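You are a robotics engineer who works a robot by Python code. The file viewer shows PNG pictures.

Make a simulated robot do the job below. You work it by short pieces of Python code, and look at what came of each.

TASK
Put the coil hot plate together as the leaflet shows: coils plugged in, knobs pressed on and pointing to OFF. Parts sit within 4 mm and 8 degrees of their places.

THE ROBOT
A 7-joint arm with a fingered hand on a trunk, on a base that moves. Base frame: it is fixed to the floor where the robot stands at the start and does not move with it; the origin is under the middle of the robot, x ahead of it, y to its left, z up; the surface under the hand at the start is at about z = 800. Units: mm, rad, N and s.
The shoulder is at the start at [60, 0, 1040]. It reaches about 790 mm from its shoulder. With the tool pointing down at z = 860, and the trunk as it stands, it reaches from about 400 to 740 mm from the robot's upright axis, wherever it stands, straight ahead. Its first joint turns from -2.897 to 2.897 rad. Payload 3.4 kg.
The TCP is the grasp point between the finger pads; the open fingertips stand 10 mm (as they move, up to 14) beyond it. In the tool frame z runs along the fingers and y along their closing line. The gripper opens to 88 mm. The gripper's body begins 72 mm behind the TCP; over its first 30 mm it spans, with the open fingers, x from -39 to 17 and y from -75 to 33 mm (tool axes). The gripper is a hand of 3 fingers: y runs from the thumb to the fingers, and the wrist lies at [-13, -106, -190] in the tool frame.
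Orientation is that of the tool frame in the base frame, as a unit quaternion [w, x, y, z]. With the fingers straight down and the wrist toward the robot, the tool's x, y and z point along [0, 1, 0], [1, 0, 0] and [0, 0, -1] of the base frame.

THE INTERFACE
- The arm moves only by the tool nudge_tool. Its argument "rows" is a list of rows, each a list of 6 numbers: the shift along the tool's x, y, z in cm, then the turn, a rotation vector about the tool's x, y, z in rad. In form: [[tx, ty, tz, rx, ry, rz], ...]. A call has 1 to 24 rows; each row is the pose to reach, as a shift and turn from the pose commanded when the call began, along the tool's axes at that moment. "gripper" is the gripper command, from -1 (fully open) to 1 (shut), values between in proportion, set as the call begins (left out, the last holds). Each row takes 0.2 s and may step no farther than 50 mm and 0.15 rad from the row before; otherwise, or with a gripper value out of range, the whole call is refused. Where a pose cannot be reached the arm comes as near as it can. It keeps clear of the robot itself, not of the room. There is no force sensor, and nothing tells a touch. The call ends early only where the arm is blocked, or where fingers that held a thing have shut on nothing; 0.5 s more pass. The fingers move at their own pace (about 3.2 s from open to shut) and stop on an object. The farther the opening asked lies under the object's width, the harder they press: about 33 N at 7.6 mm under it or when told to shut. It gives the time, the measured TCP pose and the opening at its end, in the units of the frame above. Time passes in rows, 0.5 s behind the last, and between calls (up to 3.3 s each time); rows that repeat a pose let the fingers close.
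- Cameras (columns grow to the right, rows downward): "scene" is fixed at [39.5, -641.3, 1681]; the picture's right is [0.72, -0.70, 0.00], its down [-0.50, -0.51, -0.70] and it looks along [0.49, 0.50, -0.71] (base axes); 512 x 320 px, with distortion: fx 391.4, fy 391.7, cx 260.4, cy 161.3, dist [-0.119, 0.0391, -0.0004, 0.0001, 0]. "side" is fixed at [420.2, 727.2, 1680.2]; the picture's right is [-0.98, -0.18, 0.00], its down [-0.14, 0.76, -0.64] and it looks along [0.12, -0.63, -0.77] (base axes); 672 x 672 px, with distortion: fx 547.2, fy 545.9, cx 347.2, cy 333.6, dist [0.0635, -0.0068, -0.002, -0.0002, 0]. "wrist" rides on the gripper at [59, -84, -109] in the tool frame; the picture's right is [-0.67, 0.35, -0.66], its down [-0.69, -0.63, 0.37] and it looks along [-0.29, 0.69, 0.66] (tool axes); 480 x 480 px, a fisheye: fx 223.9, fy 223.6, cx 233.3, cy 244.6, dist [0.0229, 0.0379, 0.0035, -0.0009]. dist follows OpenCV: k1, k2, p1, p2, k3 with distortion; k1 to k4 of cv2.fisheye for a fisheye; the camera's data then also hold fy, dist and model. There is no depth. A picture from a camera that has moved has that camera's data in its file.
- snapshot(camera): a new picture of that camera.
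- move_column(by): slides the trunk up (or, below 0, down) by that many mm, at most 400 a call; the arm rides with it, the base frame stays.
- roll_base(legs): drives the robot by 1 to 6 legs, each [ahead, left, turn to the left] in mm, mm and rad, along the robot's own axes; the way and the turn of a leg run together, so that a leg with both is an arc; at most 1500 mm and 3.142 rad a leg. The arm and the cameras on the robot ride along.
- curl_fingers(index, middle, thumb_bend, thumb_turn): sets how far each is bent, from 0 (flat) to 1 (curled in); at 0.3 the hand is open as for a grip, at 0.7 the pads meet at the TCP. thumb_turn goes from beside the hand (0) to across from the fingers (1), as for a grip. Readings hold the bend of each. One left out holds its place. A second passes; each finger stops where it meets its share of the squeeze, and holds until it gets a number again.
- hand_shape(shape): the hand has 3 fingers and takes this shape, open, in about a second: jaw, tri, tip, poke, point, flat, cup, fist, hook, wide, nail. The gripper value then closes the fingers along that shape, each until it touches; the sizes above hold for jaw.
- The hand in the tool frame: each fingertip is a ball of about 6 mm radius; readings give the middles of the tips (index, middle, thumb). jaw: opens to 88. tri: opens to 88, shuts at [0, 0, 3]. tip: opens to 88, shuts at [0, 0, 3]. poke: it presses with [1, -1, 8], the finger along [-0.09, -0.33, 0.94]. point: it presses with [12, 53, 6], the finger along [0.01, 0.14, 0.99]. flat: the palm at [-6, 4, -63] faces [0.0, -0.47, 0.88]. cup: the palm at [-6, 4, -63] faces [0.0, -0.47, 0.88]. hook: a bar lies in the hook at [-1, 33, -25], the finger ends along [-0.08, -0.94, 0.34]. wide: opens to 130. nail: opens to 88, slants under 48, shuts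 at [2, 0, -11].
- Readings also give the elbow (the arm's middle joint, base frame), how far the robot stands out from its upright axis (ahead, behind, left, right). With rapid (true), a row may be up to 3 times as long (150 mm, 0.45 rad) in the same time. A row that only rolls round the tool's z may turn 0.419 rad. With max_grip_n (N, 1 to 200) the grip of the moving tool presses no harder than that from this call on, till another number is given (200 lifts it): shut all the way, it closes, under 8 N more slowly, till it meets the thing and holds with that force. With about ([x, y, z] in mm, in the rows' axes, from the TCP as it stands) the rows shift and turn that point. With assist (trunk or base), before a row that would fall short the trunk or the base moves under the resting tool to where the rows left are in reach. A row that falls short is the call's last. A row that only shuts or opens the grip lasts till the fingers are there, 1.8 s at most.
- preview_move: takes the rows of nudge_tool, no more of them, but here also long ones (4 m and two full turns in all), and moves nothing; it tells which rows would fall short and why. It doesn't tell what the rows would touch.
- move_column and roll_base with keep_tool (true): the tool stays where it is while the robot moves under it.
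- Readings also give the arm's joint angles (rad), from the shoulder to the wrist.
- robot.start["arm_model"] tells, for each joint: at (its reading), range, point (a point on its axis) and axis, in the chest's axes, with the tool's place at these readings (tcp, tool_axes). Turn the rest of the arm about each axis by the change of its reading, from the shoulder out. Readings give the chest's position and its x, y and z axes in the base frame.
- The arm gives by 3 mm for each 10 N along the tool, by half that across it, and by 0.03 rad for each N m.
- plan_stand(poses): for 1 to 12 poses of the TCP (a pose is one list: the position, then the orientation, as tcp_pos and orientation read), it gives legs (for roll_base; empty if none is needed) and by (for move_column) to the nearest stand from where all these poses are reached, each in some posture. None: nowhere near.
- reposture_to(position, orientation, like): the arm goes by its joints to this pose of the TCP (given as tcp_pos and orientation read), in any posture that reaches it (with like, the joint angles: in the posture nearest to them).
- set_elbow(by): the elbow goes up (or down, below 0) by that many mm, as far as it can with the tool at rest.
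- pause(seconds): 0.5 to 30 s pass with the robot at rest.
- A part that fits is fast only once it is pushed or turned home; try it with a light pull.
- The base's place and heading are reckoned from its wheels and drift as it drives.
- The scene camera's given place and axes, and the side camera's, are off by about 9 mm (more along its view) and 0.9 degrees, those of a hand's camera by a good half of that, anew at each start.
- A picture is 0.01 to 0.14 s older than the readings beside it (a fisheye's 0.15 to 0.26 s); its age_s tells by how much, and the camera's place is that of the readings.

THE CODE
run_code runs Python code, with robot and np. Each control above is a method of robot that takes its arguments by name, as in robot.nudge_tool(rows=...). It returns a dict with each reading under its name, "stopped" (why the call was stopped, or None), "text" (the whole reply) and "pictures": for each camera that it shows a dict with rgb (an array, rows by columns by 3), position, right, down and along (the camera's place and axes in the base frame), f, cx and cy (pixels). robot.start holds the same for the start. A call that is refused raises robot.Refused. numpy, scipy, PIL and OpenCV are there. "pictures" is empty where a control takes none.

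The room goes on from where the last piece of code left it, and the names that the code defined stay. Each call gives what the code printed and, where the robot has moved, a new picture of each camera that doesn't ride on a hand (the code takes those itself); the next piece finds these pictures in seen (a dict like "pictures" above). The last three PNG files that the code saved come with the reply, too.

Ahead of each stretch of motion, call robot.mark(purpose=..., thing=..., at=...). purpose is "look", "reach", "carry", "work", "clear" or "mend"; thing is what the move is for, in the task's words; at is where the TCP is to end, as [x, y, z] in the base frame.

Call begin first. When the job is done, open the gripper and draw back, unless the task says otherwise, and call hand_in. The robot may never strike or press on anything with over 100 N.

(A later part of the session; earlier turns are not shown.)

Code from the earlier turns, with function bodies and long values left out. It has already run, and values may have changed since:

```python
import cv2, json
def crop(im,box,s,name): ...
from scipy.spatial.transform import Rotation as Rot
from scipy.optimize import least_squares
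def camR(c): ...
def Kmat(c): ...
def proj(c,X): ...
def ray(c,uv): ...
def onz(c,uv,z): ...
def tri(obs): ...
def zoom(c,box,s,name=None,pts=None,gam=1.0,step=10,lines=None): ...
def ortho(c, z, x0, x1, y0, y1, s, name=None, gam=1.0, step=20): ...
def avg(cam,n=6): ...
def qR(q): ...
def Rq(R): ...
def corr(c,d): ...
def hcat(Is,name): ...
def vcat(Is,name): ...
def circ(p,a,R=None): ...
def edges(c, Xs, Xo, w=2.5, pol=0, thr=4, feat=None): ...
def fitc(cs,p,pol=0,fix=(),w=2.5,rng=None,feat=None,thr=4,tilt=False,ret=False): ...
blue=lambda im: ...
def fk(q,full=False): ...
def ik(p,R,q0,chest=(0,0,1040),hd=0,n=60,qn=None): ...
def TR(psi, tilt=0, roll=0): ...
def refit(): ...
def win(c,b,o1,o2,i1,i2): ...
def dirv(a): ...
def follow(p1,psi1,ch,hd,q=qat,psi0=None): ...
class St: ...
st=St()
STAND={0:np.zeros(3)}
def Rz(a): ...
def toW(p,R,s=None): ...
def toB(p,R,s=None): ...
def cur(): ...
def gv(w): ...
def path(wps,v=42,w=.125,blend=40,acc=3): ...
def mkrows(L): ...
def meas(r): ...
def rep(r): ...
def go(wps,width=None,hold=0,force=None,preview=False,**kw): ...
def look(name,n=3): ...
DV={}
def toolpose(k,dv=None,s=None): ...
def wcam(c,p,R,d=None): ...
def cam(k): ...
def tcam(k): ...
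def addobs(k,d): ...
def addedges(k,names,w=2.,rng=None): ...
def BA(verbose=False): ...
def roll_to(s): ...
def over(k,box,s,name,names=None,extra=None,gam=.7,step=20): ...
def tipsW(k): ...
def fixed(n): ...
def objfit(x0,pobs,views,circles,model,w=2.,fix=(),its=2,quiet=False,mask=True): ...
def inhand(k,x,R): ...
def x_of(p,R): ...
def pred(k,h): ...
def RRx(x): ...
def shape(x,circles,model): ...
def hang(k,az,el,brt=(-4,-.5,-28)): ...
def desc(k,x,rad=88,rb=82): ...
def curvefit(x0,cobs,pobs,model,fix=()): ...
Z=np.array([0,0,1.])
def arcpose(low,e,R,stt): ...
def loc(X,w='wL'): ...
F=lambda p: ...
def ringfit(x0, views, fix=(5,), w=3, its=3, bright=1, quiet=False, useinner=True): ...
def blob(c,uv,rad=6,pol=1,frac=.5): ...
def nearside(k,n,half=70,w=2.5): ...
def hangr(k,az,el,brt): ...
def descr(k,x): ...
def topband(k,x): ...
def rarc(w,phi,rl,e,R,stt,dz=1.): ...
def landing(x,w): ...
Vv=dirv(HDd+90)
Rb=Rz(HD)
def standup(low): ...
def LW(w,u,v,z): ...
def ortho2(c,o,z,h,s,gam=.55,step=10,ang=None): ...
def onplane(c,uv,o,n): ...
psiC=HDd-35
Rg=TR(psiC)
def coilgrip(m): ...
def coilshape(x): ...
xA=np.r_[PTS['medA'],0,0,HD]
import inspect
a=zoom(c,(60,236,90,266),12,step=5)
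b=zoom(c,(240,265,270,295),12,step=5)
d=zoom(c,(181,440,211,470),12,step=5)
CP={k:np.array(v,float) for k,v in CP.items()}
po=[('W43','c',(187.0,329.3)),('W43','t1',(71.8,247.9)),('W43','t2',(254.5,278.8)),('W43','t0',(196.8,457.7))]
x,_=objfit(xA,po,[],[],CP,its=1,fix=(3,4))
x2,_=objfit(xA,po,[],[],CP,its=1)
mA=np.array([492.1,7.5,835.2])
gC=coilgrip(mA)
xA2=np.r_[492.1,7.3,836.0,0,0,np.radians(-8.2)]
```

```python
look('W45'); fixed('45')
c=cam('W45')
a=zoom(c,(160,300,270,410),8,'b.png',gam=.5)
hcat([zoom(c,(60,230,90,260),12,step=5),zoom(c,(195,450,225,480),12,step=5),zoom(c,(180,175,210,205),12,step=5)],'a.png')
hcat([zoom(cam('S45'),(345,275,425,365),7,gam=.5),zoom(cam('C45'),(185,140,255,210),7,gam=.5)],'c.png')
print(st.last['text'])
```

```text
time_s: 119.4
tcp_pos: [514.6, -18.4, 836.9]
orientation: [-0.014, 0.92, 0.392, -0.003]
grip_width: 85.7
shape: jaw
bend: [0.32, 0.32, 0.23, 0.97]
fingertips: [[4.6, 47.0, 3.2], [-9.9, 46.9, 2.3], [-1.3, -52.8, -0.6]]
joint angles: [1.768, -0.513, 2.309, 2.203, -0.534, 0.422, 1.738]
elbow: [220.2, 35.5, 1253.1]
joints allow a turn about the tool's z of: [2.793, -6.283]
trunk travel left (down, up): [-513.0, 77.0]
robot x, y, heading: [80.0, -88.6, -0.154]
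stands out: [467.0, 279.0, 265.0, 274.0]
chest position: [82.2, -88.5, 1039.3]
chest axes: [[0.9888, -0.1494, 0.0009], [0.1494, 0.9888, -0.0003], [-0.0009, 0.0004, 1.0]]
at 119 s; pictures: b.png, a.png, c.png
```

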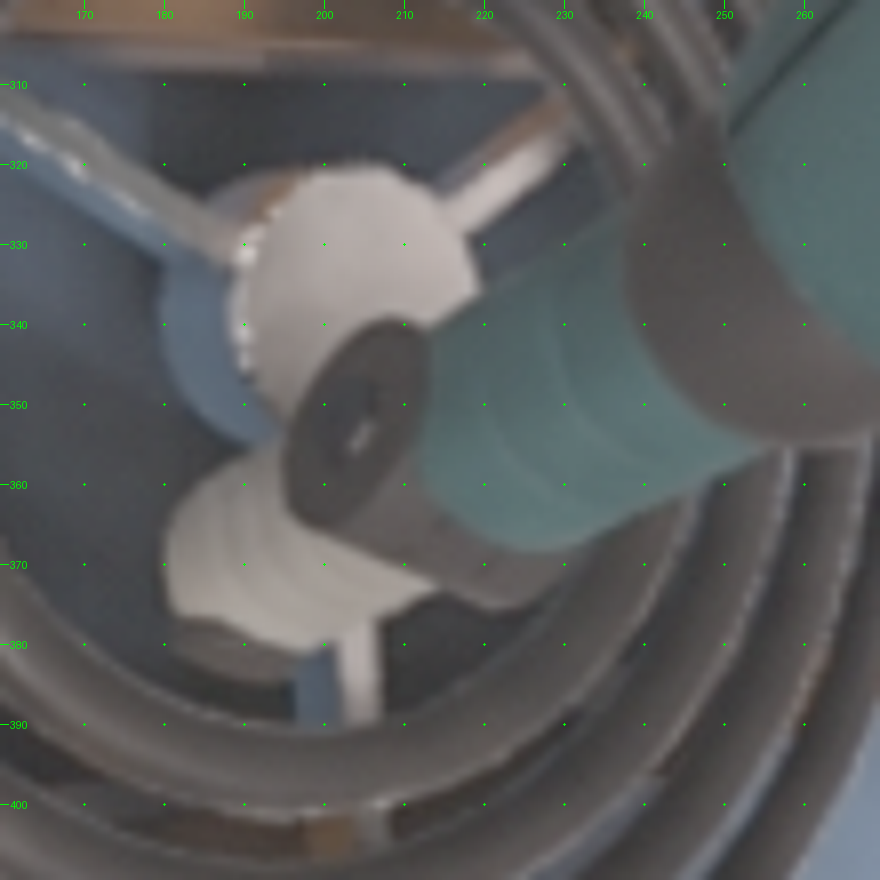

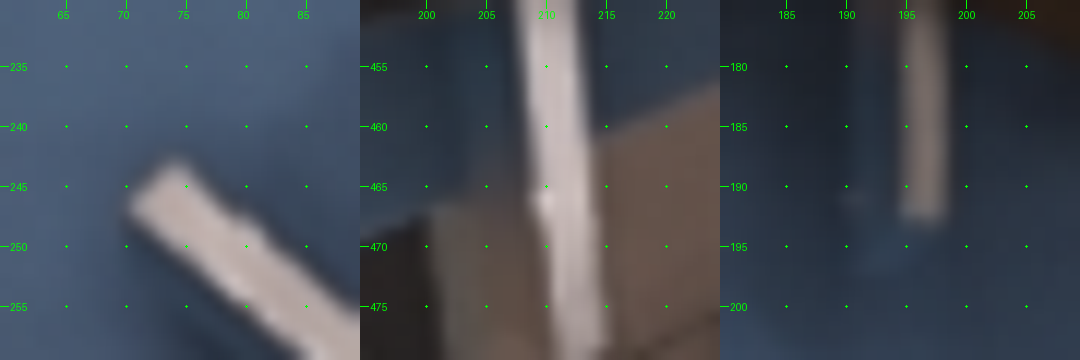

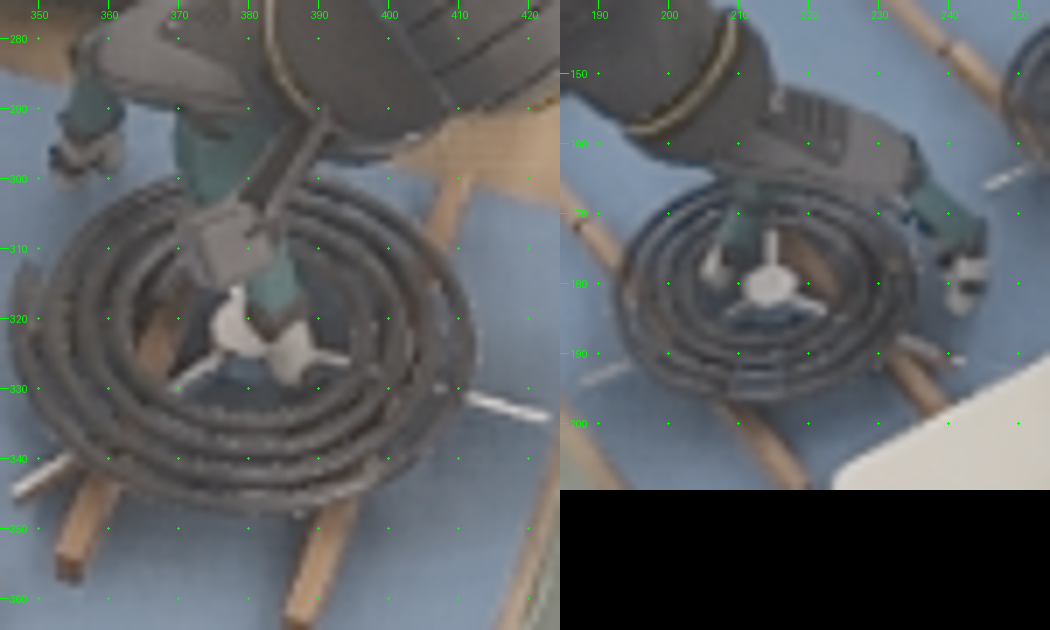

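```python
def spiral(a,r0=28,pitch=10,z=-2.3):
    rr=r0+pitch*a/(2*np.pi); return np.c_[rr*np.cos(a),-rr*np.sin(a),0*a+z]
def ridge(c,X,T,w=4,tube=3.):
    # centre of a dark tube: both edges
    out=[]
    n=np.cross(T,X-c['position']); n/=np.linalg.norm(n,axis=1)[:,None]
    return n
p,R=toW(*meas(st.last),STAND[st.stand]); print(p)
DV['W45']=np.r_[meas(st.last)[0]-st.p,Rot.from_matrix(meas(st.last)[1]@st.R.T).as_rotvec()]
print((tipsW('W45')-xA[:3])@Rb)
over('W45',(40,180,320,480),3.4,'a.png',names=[],extra=np.vstack([coilshape(xA),tipsW('W45')]))
```

```text
[512.89104214 -12.6624755  836.9       ]
[[ 65.96643106 -39.85730855  -2.36994155]
 [ 57.50721459 -51.640082    -1.54659073]
 [-18.72043202  13.00332028   4.20114223]]
at 119 s; pictures: a.png
```

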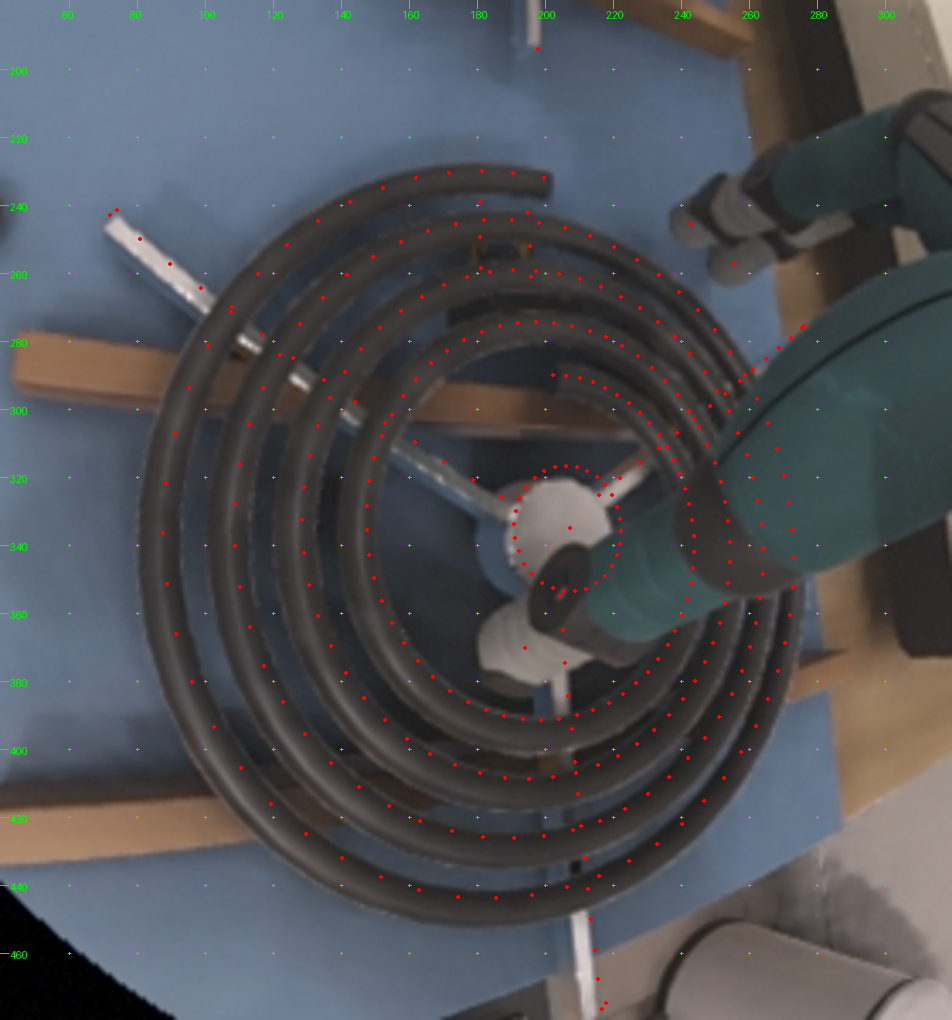

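```python
def spfit(ks,x0,sp0=(28,10,-2.3,3.),freesp=False,fix=(),pobs=[],w=2.5,its=3,tool=False,masks=None):
    x=np.r_[x0,sp0].astype(float); free=[i for i in range(10 if freesp else 6) if i not in fix]
    a=np.linspace(.05,8*np.pi-.05,500); cs={k:(tcam(k) if tool else cam(k)) for k in set(ks)|{o[0] for o in pobs}}
    def sil(q,c,aa,sg,ex=0):
        R=RRx(q); X=q[:3]+spiral(aa,*q[6:9])@R.T; T=(spiral(aa+1e-3,*q[6:9])-spiral(aa,*q[6:9]))@R.T
        n=np.cross(T,X-c['position']); n/=np.linalg.norm(n,axis=1)[:,None]; return X+sg*(q[9]+ex)*n
    ah=np.radians(np.arange(0,360,4.))
    for it in range(its):
        E=[];Hh=[]
        for k in ks:
            c=cs[k]
            def okm(e):
                if c['model']!='fisheye': return np.ones(len(e),bool)
                ee=np.clip(e.round().astype(int),0,479); im=cv2.GaussianBlur(c['rgb'],(0,0),1).astype(int)
                m=((im[...,1]-im[...,0]>8)&(im[...,1]>im[...,2]-6)).astype(np.uint8); m=cv2.dilate(m,np.ones((9,9),np.uint8))
                return m[ee[:,1],ee[:,0]]==0
            for sg in(-1,1):
                e,n,ok=edges(c,sil(x,c,a,sg),sil(x,c,a,sg,1),w if it==0 else 1.6,1,1.5,feat=lambda im:(im[...,2]-im[...,0]*.6)); ok&=okm(e)
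                E.append((k,sg,a[ok],e[ok],n[ok]))
            R=RRx(x); e,n,ok=edges(c,x[:3]+circ([0,0,0,10.75],ah)@R.T,x[:3]+circ([0,0,0,12],ah)@R.T,w if it==0 else 1.6,-1,6); ok&=okm(e); Hh.append((k,ah[ok],e[ok],n[ok]))
        def f(y):
            q=x.copy(); q[free]=y; R=RRx(q); r=[(q[:6]-x0)*[.001,.001,.001,.1,.1,.1]]
            for k,n,uv in pobs: r.append(3*(proj(cs[k],q[:3]+R@CP[n])-uv))
            for k,sg,aa,e,n in E:
                if len(aa): r.append(((proj(cs[k],sil(q,cs[k],aa,sg))-e)*n).sum(1))
            for k,aa,e,n in Hh:
                if len(aa): r.append(((proj(cs[k],q[:3]+circ([0,0,0,10.75],aa)@R.T)-e)*n).sum(1))
            return np.concatenate(r)
        s=least_squares(f,x[free],loss='cauchy',f_scale=.4,x_scale='jac'); x[free]=s.x
    print('spfit',x[:3].round(1),np.degrees(x[3:6]).round(2),x[6:].round(2),'med',np.median(abs(s.fun)).round(2),len(s.fun),(s.fun[6:6+2*len(pobs)]/3).round(1))
    return x
x43=spfit(['W43'],xA2,freesp=True,pobs=po[1:],fix=(3,4))
SP=x43[6:]
x0=xA.copy(); x0[:3]+=[-1,1,-1]
x45=spfit(['W45'],x0,SP,pobs=[('W45','t1',(72.2,244.6))],w=3.5,its=4)
print((tipsW('W45')-x45[:3])@RRx(x45))
```

```text
spfit [492.1   7.6 835.1] [ 0.    0.   -8.57] [28.85  9.71 -0.76  2.76] med 0.29 707 [-0.  -0.  -0.3  0.6 -2.  -0. ]
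spfit [488.9   8.4 833.4] [ 0.02 -0.18 -9.12] [28.85  9.71 -0.76  2.76] med 0.3 707 [-1.2 -0. ]
[[ 68.31265286 -39.8036566   -1.14725992]
 [ 60.02494988 -51.70511034  -0.28738887]
 [-17.09887196  11.84986723   5.64058974]]
at 119 s; pictures: none, as the robot has not moved
```

```python
g2=gC+5.5*dirv(psiC)
robot.mark(purpose='mend',thing='coil',at=F(g2))
go([(gC+10*Z+1.5*dirv(psiC),Rg),(g2+13*Z,Rg)],width=88,v=10,blend=3,acc=1,hold=1)
look('W46')
x46=spfit(['W46'],xA2,SP,w=3.5,its=5)
print((tipsW('W46')-x46[:3])@RRx(x46))
over('W46',(40,180,320,480),3.4,'a.png',names=[],extra=np.vstack([coilshape(x46),tipsW('W46')]))
```

```text
t 120.7 stop None cmdW [515.1 -14.9 846.7] meas-cmd [-0.1  1.1 -4.1] [-0.002 -0.001 -0.005] w 87.4 tips [[5.0, 46.1, 3.1], [-9.3, 50.2, 3.7], [-0.4, -48.6, 1.7]] q [1.726, -0.517, 2.265, 2.206, -0.553, 0.435, 1.751] chest [83.3, -88.3, 1039.4]
spfit [492.1  17.8 853.9] [ 1.91  0.33 27.2 ] [28.85  9.71 -0.76  2.76] med 0.54 281 []
[[ 25.57306842 -81.64405358  -7.91338627]
 [ 13.45837261 -90.29591514  -8.1119732 ]
 [-11.13197819   5.82499816  -8.96910433]]
at 121 s; pictures: scene, side, a.png
```

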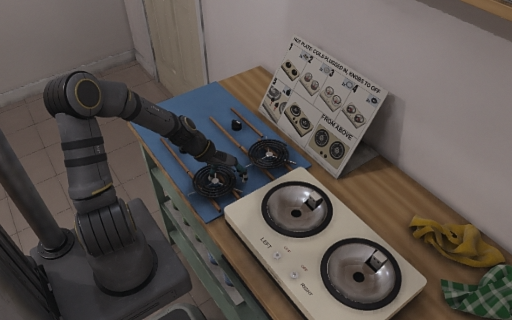

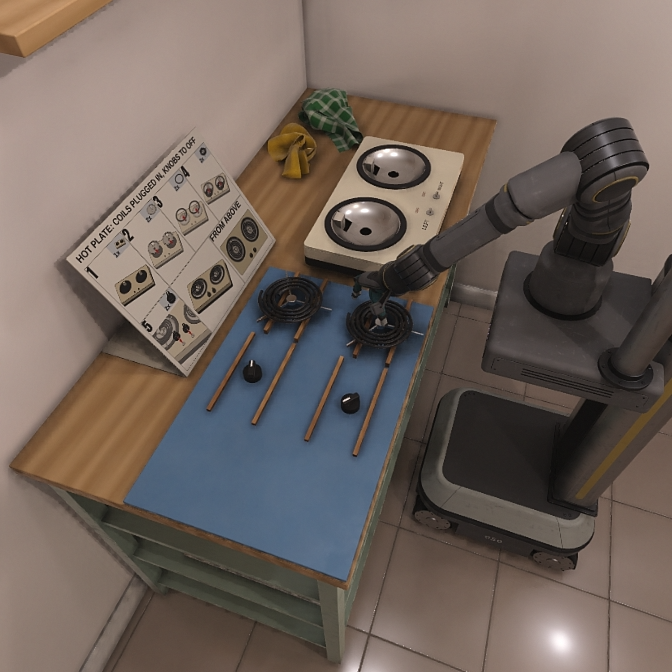

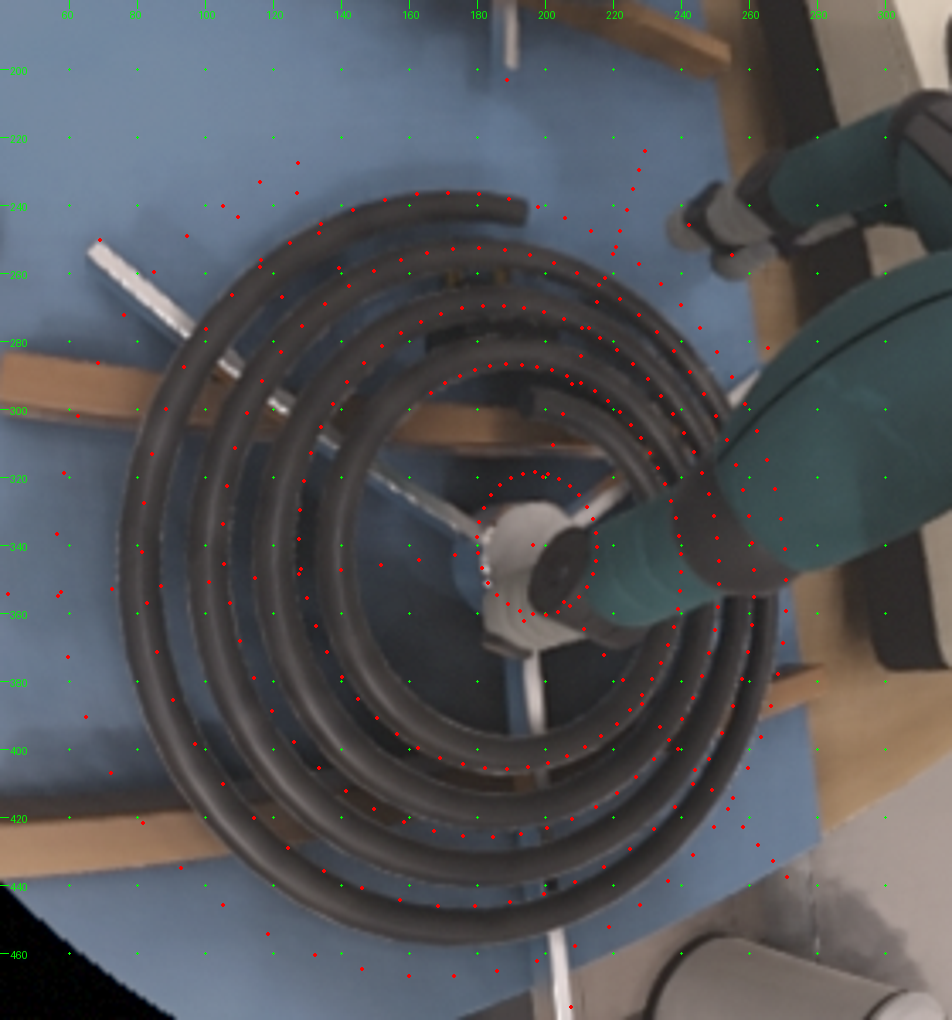

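```python
CP['e']=spiral(np.array([8*np.pi]),*SP[:3])[0]
print(proj(cam('W43'),x43[:3]+RRx(x43)@CP['e']))
p46=[('W46','t1',(66.5,252.3)),('W46','c',(196.5,343.7)),('W46','e',(194.7,242))]
x,_=objfit(xA2,p46,[],[],CP,its=1,fix=(2,3,4))
x46=spfit(['W46'],x,SP,w=2.5,its=4,pobs=[p46[0],p46[2]])
print((tipsW('W46')-x46[:3])@RRx(x46))
over('W46',(40,180,320,480),3.4,'a.png',names=[],extra=np.vstack([coilshape(x46),tipsW('W46')]))
print(st.last['text'])
```

```text
[183.68405402 238.75511231]
pos [488.3   8.4 836. ] tilt/yaw deg [ 0.    0.   -9.27] med 0.2 6 pts [-0.1 -0.1  0.1 -0.  -2.5  0.4]
spfit [487.8   8.8 837.3] [ 0.42 -0.19 -9.64] [28.85  9.71 -0.76  2.76] med 0.3 718 [-0.  -1.3 -1.3  0.4]
[[ 72.06431889 -40.08742139   6.48561642]
 [ 67.54911442 -54.26639976   6.00655376]
 [ -9.74630849   7.92101449   7.67781282]]
time_s: 120.7
tcp_pos: [518.0, -19.3, 842.6]
orientation: [0.001, 0.92, 0.393, 0.0]
grip_width: 87.4
shape: jaw
bend: [0.33, 0.3, 0.33, 0.97]
fingertips: [[5.0, 46.1, 3.1], [-9.3, 50.2, 3.7], [-0.4, -48.6, 1.7]]
joint angles: [1.726, -0.517, 2.265, 2.206, -0.553, 0.435, 1.751]
elbow: [214.9, 35.7, 1254.4]
joints allow a turn about the tool's z of: [2.793, -6.283]
trunk travel left (down, up): [-513.0, 77.0]
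robot x, y, heading: [79.9, -88.6, -0.154]
stands out: [470.0, 279.0, 265.0, 274.0]
chest position: [83.3, -88.3, 1039.4]
chest axes: [[0.9888, -0.1494, 0.0005], [0.1494, 0.9888, -0.001], [-0.0003, 0.001, 1.0]]
at 121 s; pictures: a.png
```

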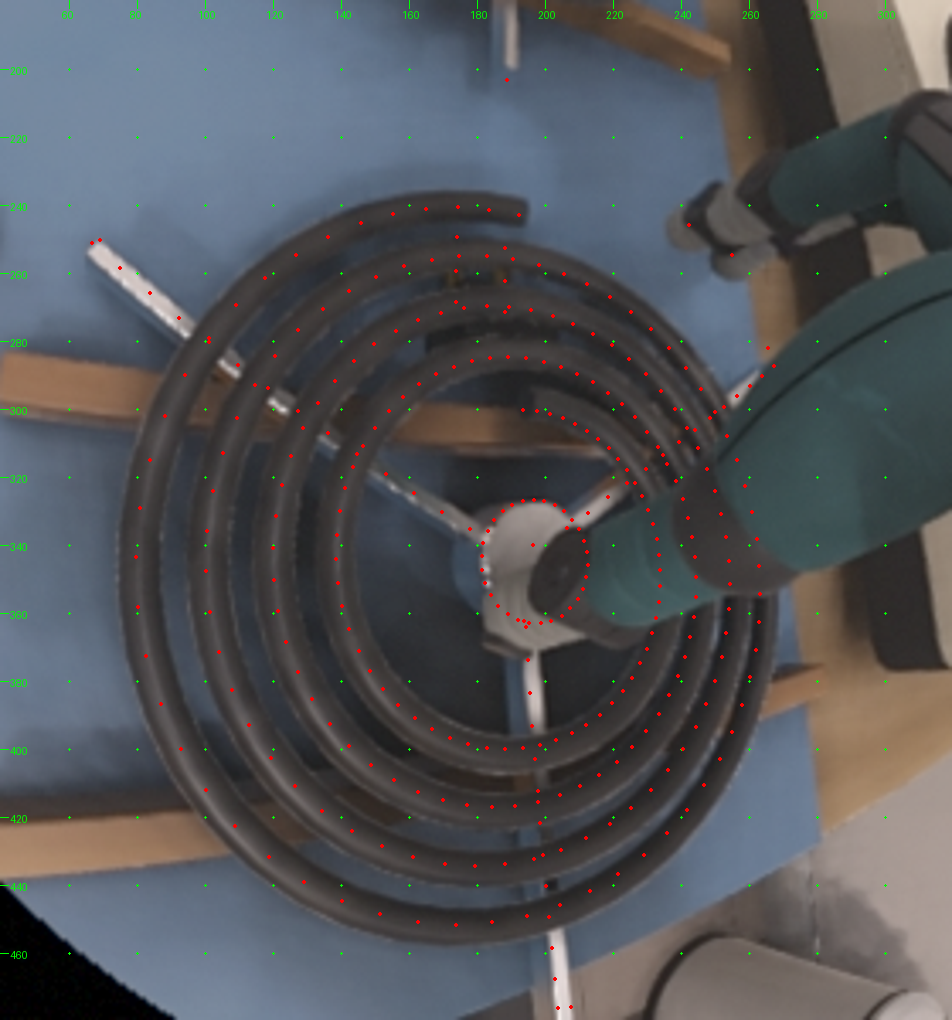

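```python
th=tipsW('W46')[2]; want=x46[:3]-17.3*dirv(psiC); d=want-th; d[2]=0; print(d)
g3=cur()[0]+d; g3[2]=838
robot.mark(purpose='reach',thing='coil',at=F(g3))
go([(g3+8*Z,Rg),(g3,Rg)],v=5,blend=1.5,acc=1,hold=1)
look('W47')
x47=spfit(['W47'],x46[:6]+[.7,-.5,-.7,0,0,0],SP,w=3,its=4,fix=(5,))
print((tipsW('W47')-x47[:3])@RRx(x47))
over('W47',(40,180,320,480),3.4,'a.png',names=[],extra=np.vstack([coilshape(x47),tipsW('W47')]))
```

```text
[-4.28176581  2.48098264  0.        ]
t 121.7 stop None cmdW [510.8 -12.4 838. ] meas-cmd [-0.5  0.3 -2.8] [-0.002 -0.001 -0.005] w 82.2 tips [[5.0, 46.1, 3.1], [-9.3, 50.2, 3.7], [-0.6, -49.8, 0.7]] q [1.717, -0.545, 2.272, 2.211, -0.543, 0.415, 1.77] chest [83.3, -88.3, 1039.4]
spfit [486.9   8.7 835. ] [ 0.52 -0.12 -9.64] [28.85  9.71 -0.76  2.76] med 0.3 709 []
[[ 68.25941842 -38.15907519   0.17334338]
 [ 63.74501002 -52.33877066  -0.29179447]
 [-14.66219763  10.3583593    2.17187824]]
at 122 s; pictures: scene, side, a.png
```

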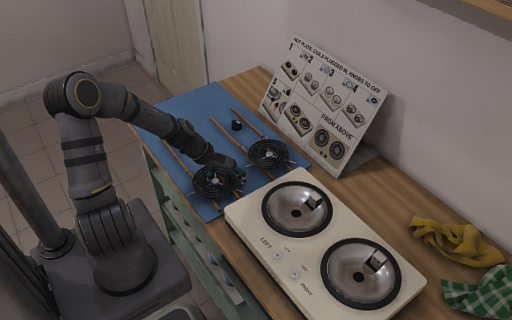

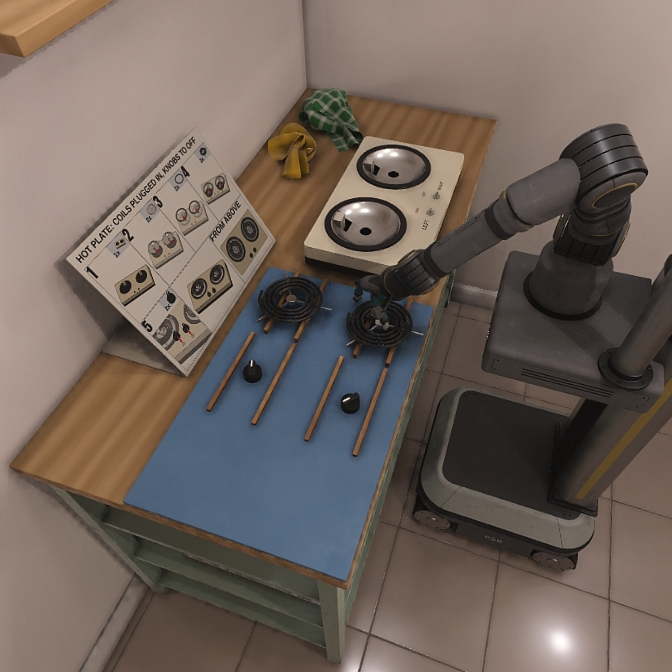

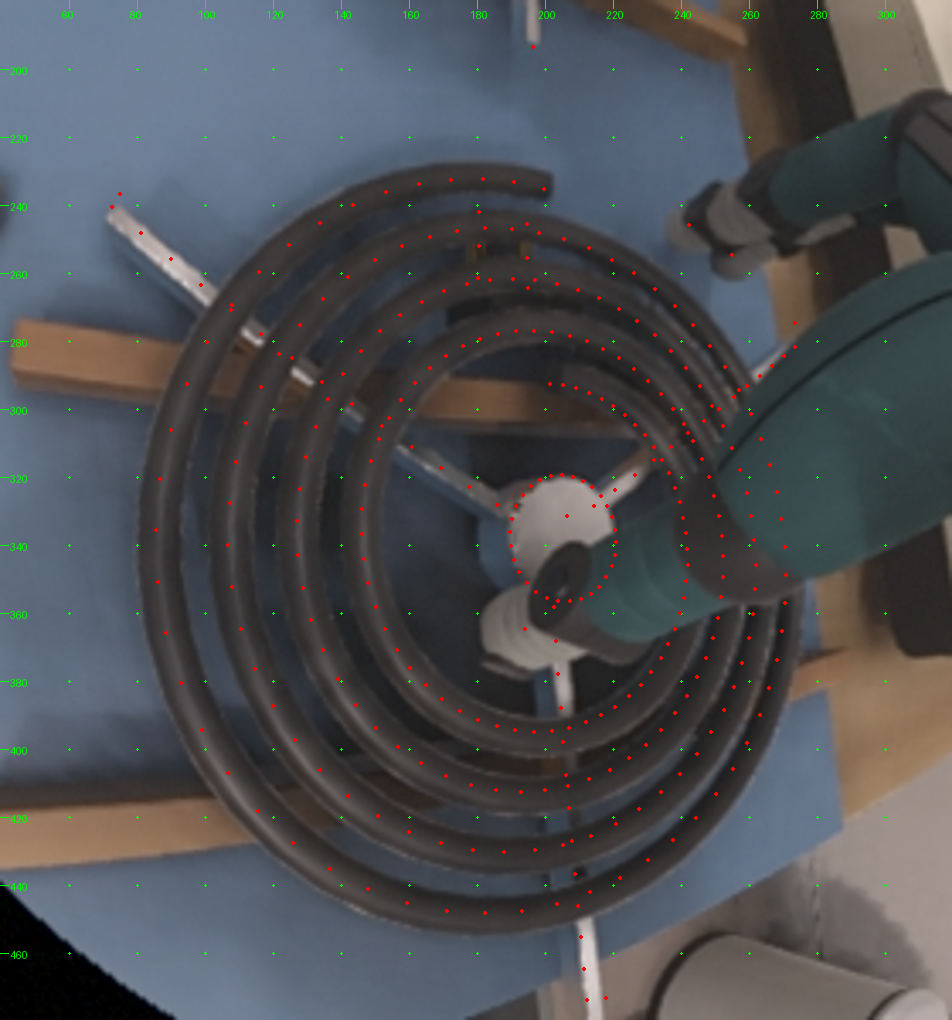

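```python
g4=g3-4.5*Z
robot.mark(purpose='reach',thing='coil',at=F(g4))
go([(g4,Rg)],v=3,acc=1,hold=1)
look('W48')
x48=spfit(['W48'],x47[:6],SP,w=3,its=4,fix=(5,))
print((tipsW('W48')-x48[:3])@RRx(x48))
over('W48',(40,180,320,480),3.4,'a.png',names=[],extra=np.vstack([coilshape(x48),tipsW('W48')]))
```

```text
t 122.8 stop None cmdW [510.8 -12.4 833.5] meas-cmd [ 0.4  0.1 -2.7] [-0.002 -0.001 -0.005] w 82.2 tips [[5.0, 46.1, 3.1], [-9.3, 50.2, 3.7], [-0.6, -49.8, 0.7]] q [1.721, -0.562, 2.278, 2.21, -0.536, 0.401, 1.775] chest [83.3, -88.3, 1039.4]
spfit [487.    8.8 836.2] [ 0.45 -0.06 -9.64] [28.85  9.71 -0.76  2.76] med 0.3 721 []
[[ 68.18079717 -38.37910051  -5.49612813]
 [ 63.66683661 -52.558119    -5.98561247]
 [-14.74265706  10.13514715  -3.49649982]]
at 123 s; pictures: scene, side, a.png
```

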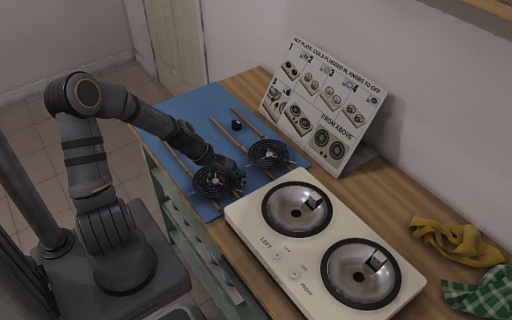

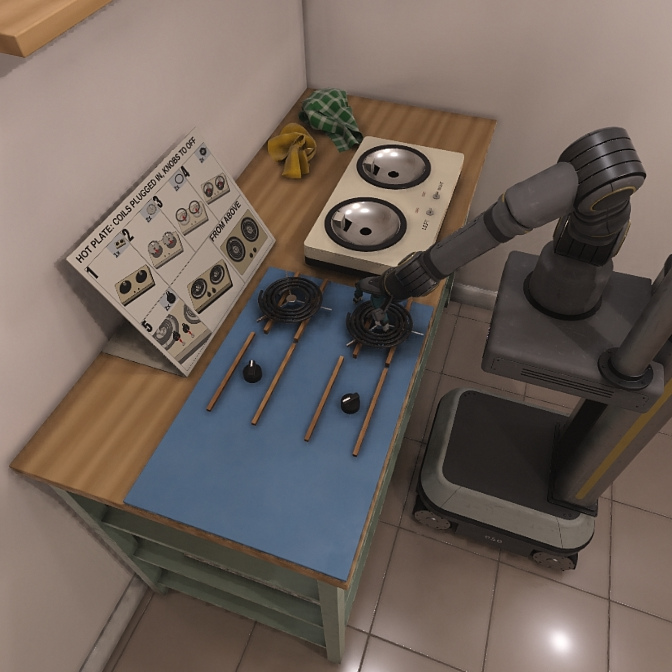

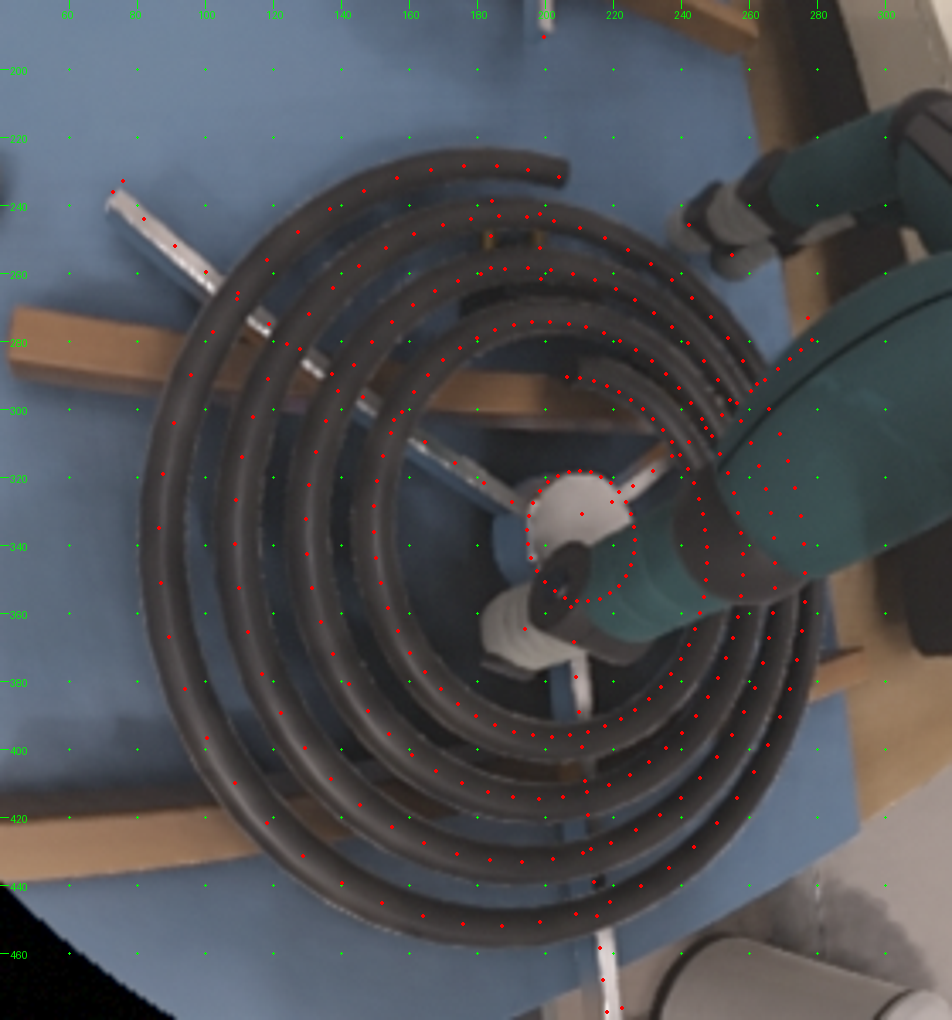

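```python
go([],width=0,force=20,hold=2)
look('W49')
x49=spfit(['W49'],x48[:6],SP,w=3,its=4,fix=(5,))
print((tipsW('W49')-x49[:3])@RRx(x49))
over('W49',(40,180,320,480),3.4,'a.png',names=[],extra=np.vstack([coilshape(x49),tipsW('W49')]))
```

```text
t 124.2 stop None cmdW [510.8 -12.4 833.5] meas-cmd [ 0.7  0.3 -2.6] [-0.003  0.001 -0.005] w 77.5 tips [[5.0, 44.2, 3.8], [-10.1, 42.9, 3.9], [0.1, -43.4, 3.6]] q [1.724, -0.56, 2.281, 2.21, -0.534, 0.401, 1.772] chest [83.3, -88.3, 1039.4]
spfit [486.5   9.4 836.8] [-2.24 -2.59 -9.64] [28.85  9.71 -0.76  2.76] med 0.51 526 []
[[ 66.67785273 -37.43303003 -11.64280233]
 [ 57.22366817 -49.27904887 -11.62757178]
 [ -8.80494641   6.95835004  -6.2056698 ]]
at 124 s; pictures: scene, side, a.png
```

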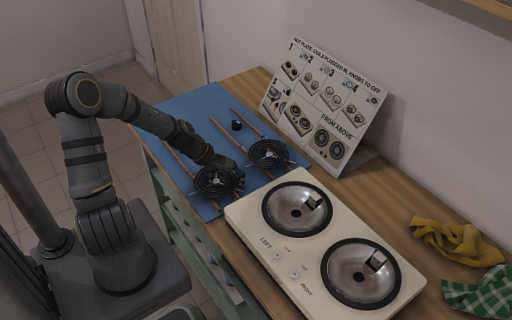

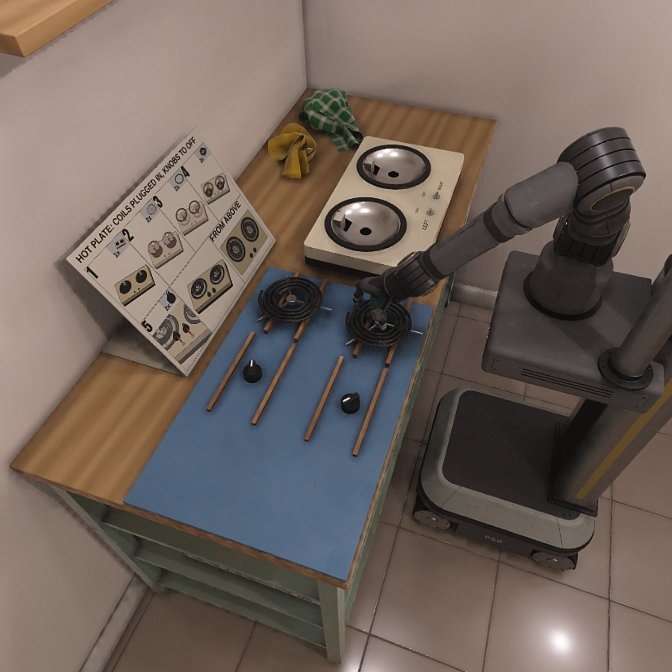

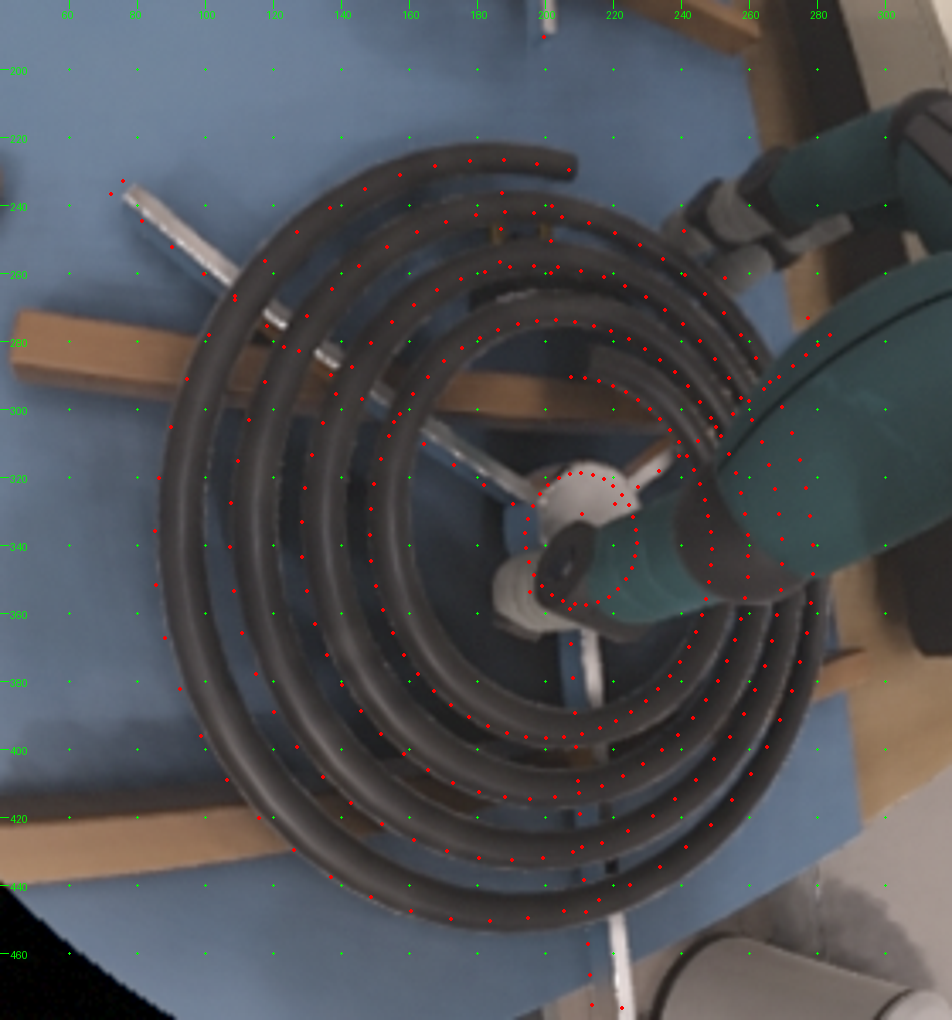

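```python
p49=[('W49','t1',(77.7,235.3)),('W49','c',(212.3,334.5)),('W49','e',(209.4,229))]
x,_=objfit(x48[:6],p49,[],[],CP,its=1,fix=(2,3,4))
x49=spfit(['W49'],x,SP,w=2.5,its=4,pobs=[p49[0],p49[2]])
T=(tipsW('W49')-x49[:3])@RRx(x49); print(T,np.hypot(T[:,0],T[:,1]))
over('W49',(40,180,320,480),3.4,'a.png',names=[],extra=np.vstack([coilshape(x49),tipsW('W49')]))
```

```text
pos [488.    6.1 836.2] tilt/yaw deg [ 0.45 -0.06 -9.32] med 1.01 6 pts [-0.  -0.   2.3 -0.  -1.6  1. ]
spfit [488.4   6.3 836.2] [ 0.4  -0.07 -9.44] [28.85  9.71 -0.76  2.76] med 0.3 725 [-0.  -1.1 -1.7  0.4]
[[ 64.66901554 -35.26424649  -6.25113698]
 [ 55.17617722 -47.07931242  -6.26654775]
 [-10.80383285   9.47551868  -6.36324469]] [73.65900251 72.53187017 14.37039521]
at 124 s; pictures: a.png
```

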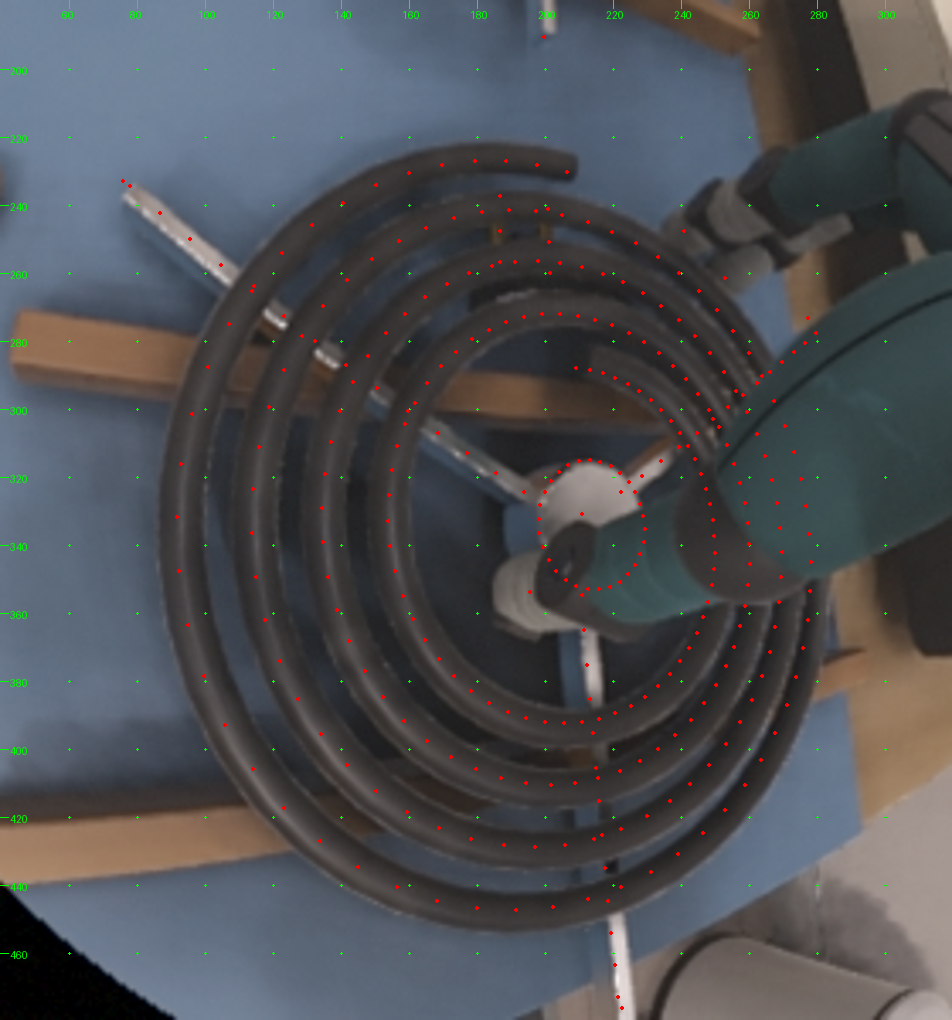

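```python
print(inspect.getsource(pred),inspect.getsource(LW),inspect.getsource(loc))
IH=inhand('W49',x49,RRx(x49)); print(IH)
def tcp_for(IH,p,R): 
    Rt=R@IH[1].T; return p-Rt@IH[0],Rt
pe,Re=tcp_for(IH,LW('wR',0,0,15.3),Rb); print(pe)
robot.mark(purpose='carry',thing='coil',at=F(pe))
go([(g4+22*Z,Rg)],v=10,acc=2,hold=1)
look('W50')
x=x49[:6].copy(); x[2]+=22
x50=spfit(['W50'],x,SP,w=3,its=4,fix=(5,))
T=(tipsW('W50')-x50[:3])@RRx(x50); print(T,np.hypot(T[:,0],T[:,1]))
over('W50',(40,180,320,480),3.4,'a.png',names=[],extra=np.vstack([coilshape(x50),tipsW('W50')]))
```

```text
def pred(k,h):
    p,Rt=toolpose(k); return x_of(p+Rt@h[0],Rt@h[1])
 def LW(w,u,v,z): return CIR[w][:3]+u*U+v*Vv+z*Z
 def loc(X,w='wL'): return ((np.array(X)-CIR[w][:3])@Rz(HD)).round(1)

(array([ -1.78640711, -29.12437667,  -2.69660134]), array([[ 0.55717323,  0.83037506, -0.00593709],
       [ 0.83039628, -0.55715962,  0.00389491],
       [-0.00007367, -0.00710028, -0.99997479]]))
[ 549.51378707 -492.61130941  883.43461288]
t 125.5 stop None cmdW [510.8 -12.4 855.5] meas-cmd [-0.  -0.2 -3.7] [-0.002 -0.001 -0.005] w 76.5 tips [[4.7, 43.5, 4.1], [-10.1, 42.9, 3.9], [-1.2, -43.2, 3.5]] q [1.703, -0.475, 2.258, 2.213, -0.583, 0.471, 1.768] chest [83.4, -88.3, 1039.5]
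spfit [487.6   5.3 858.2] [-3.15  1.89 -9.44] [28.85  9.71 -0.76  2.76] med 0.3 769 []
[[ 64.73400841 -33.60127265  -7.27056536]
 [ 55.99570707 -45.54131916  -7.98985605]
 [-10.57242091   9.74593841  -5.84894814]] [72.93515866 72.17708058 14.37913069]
at 125 s; pictures: scene, side, a.png
```

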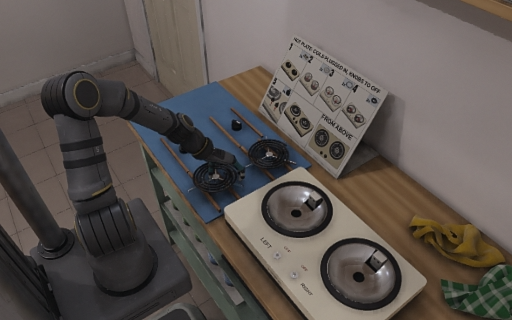

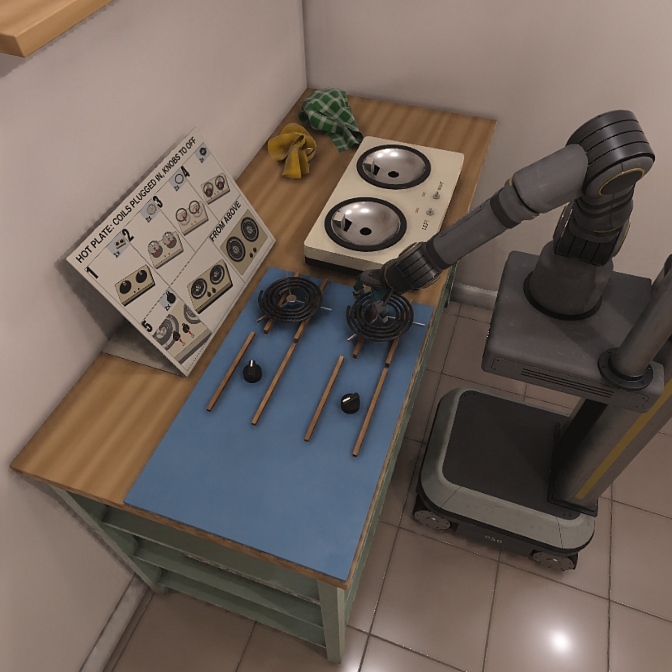

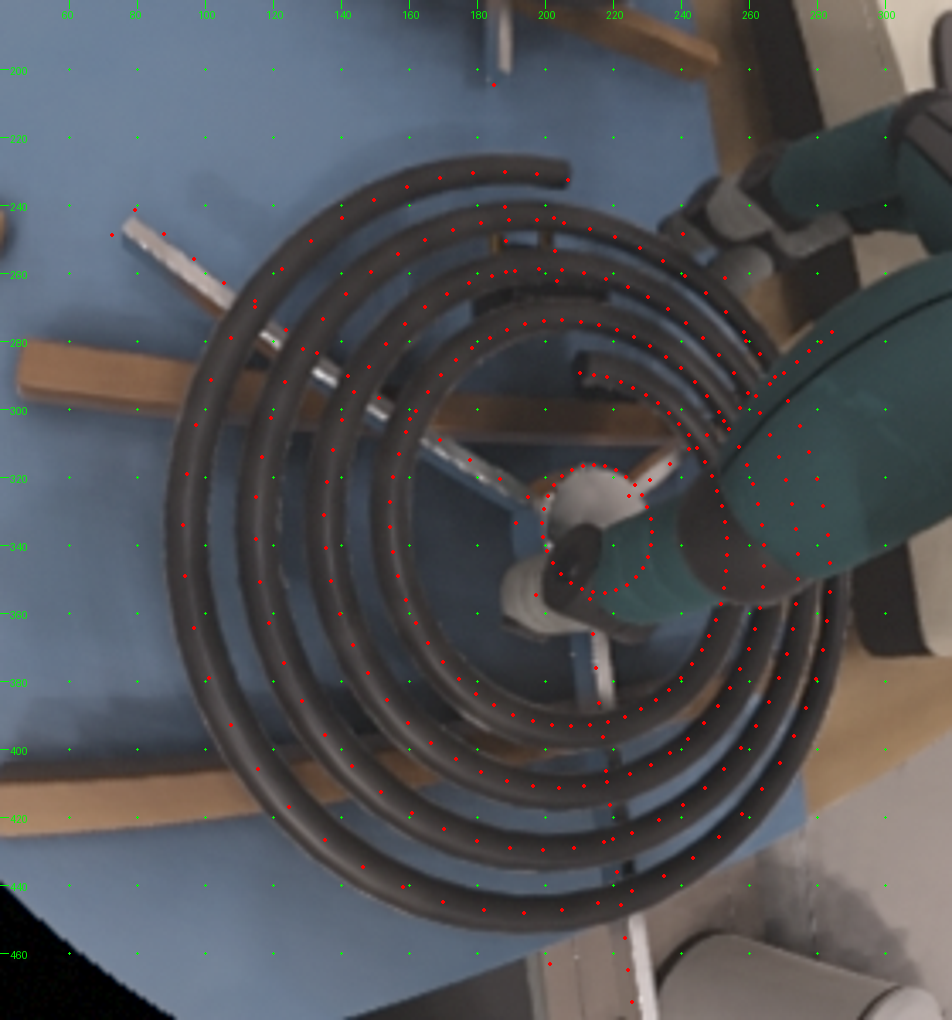

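```python
x50=spfit(['W50'],x50[:6],SP,w=2,its=3,pobs=[('W50','t1',(77.3,244.6)),('W50','e',(207,231))])
IH=inhand('W50',x50,RRx(x50))
ph,Rh=tcp_for(IH,LW('wR',-21,.5,15.3+20),Rb); print(ph,Rh)
p0=cur()[0]
w1=np.r_[p0[:2]-25*Vv[:2],935]; w2=np.r_[ph[:2]+25*Vv[:2],935]
wps=[(w1,Rg),(w2,Rh),(ph,Rh)]
go(wps,preview=True)
robot.mark(purpose='carry',thing='coil',at=F(tcp_for(IH,LW('wR',-20,.5,15.3),Rb)[0]))
go(wps,v=32,blend=30,acc=3,hold=1,force=28)
look('W51'); fixed('51')
x=pred('W51',IH)
x51=spfit(['W51'],x,SP,w=3,its=4,fix=(5,))
T=(tipsW('W51')-x51[:3])@RRx(x51); print(T,np.hypot(T[:,0],T[:,1]))
over('W51',(20,150,350,480),3,'a.png',names=['wR'],extra=np.vstack([coilshape(x51),tipsW('W51')]))
```

```text
spfit [487.6   5.3 858.2] [-3.08  1.83 -8.46] [28.85  9.71 -0.76  2.76] med 0.3 775 [-0.  -1.4 -0.6  0.3]
[ 529.41888909 -488.32349688  903.14714036] [[ 0.68280706  0.72990962  0.03172474]
 [ 0.72805579 -0.68340847  0.05373671]
 [ 0.0609039  -0.01359442 -0.99805105]]
15 every row is in reach
fingertips at the last pose, as now bent (base frame): [[565.0, -520.0, 898.0], [555.0, -531.0, 897.0], [498.0, -465.0, 899.0]]
t 130.6 stop None cmdW [ 529.4 -488.3  903.1] meas-cmd [-1.3 -0.1 -1. ] [ 0.001 -0.006  0.004] w 76.1 tips [[4.7, 43.5, 4.1], [-10.5, 41.0, 3.9], [-0.7, -42.2, 3.7]] q [1.412, 0.867, 1.009, 1.564, -1.1, 0.56, 0.607] chest [83.1, -88.3, 1040.1]
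spfit [ 505.6 -472.1  904.2] [-5.38  0.74 -8.3 ] [28.85  9.71 -0.76  2.76] med 0.48 594 []
[[ 64.40494527 -32.73168012  -8.57954044]
 [ 53.67490596 -43.65051325 -10.30445771]
 [ -9.03701525  11.42684366  -3.09198976]] [72.24513727 69.18354455 14.56847284]
at 131 s; pictures: scene, side, a.png
```

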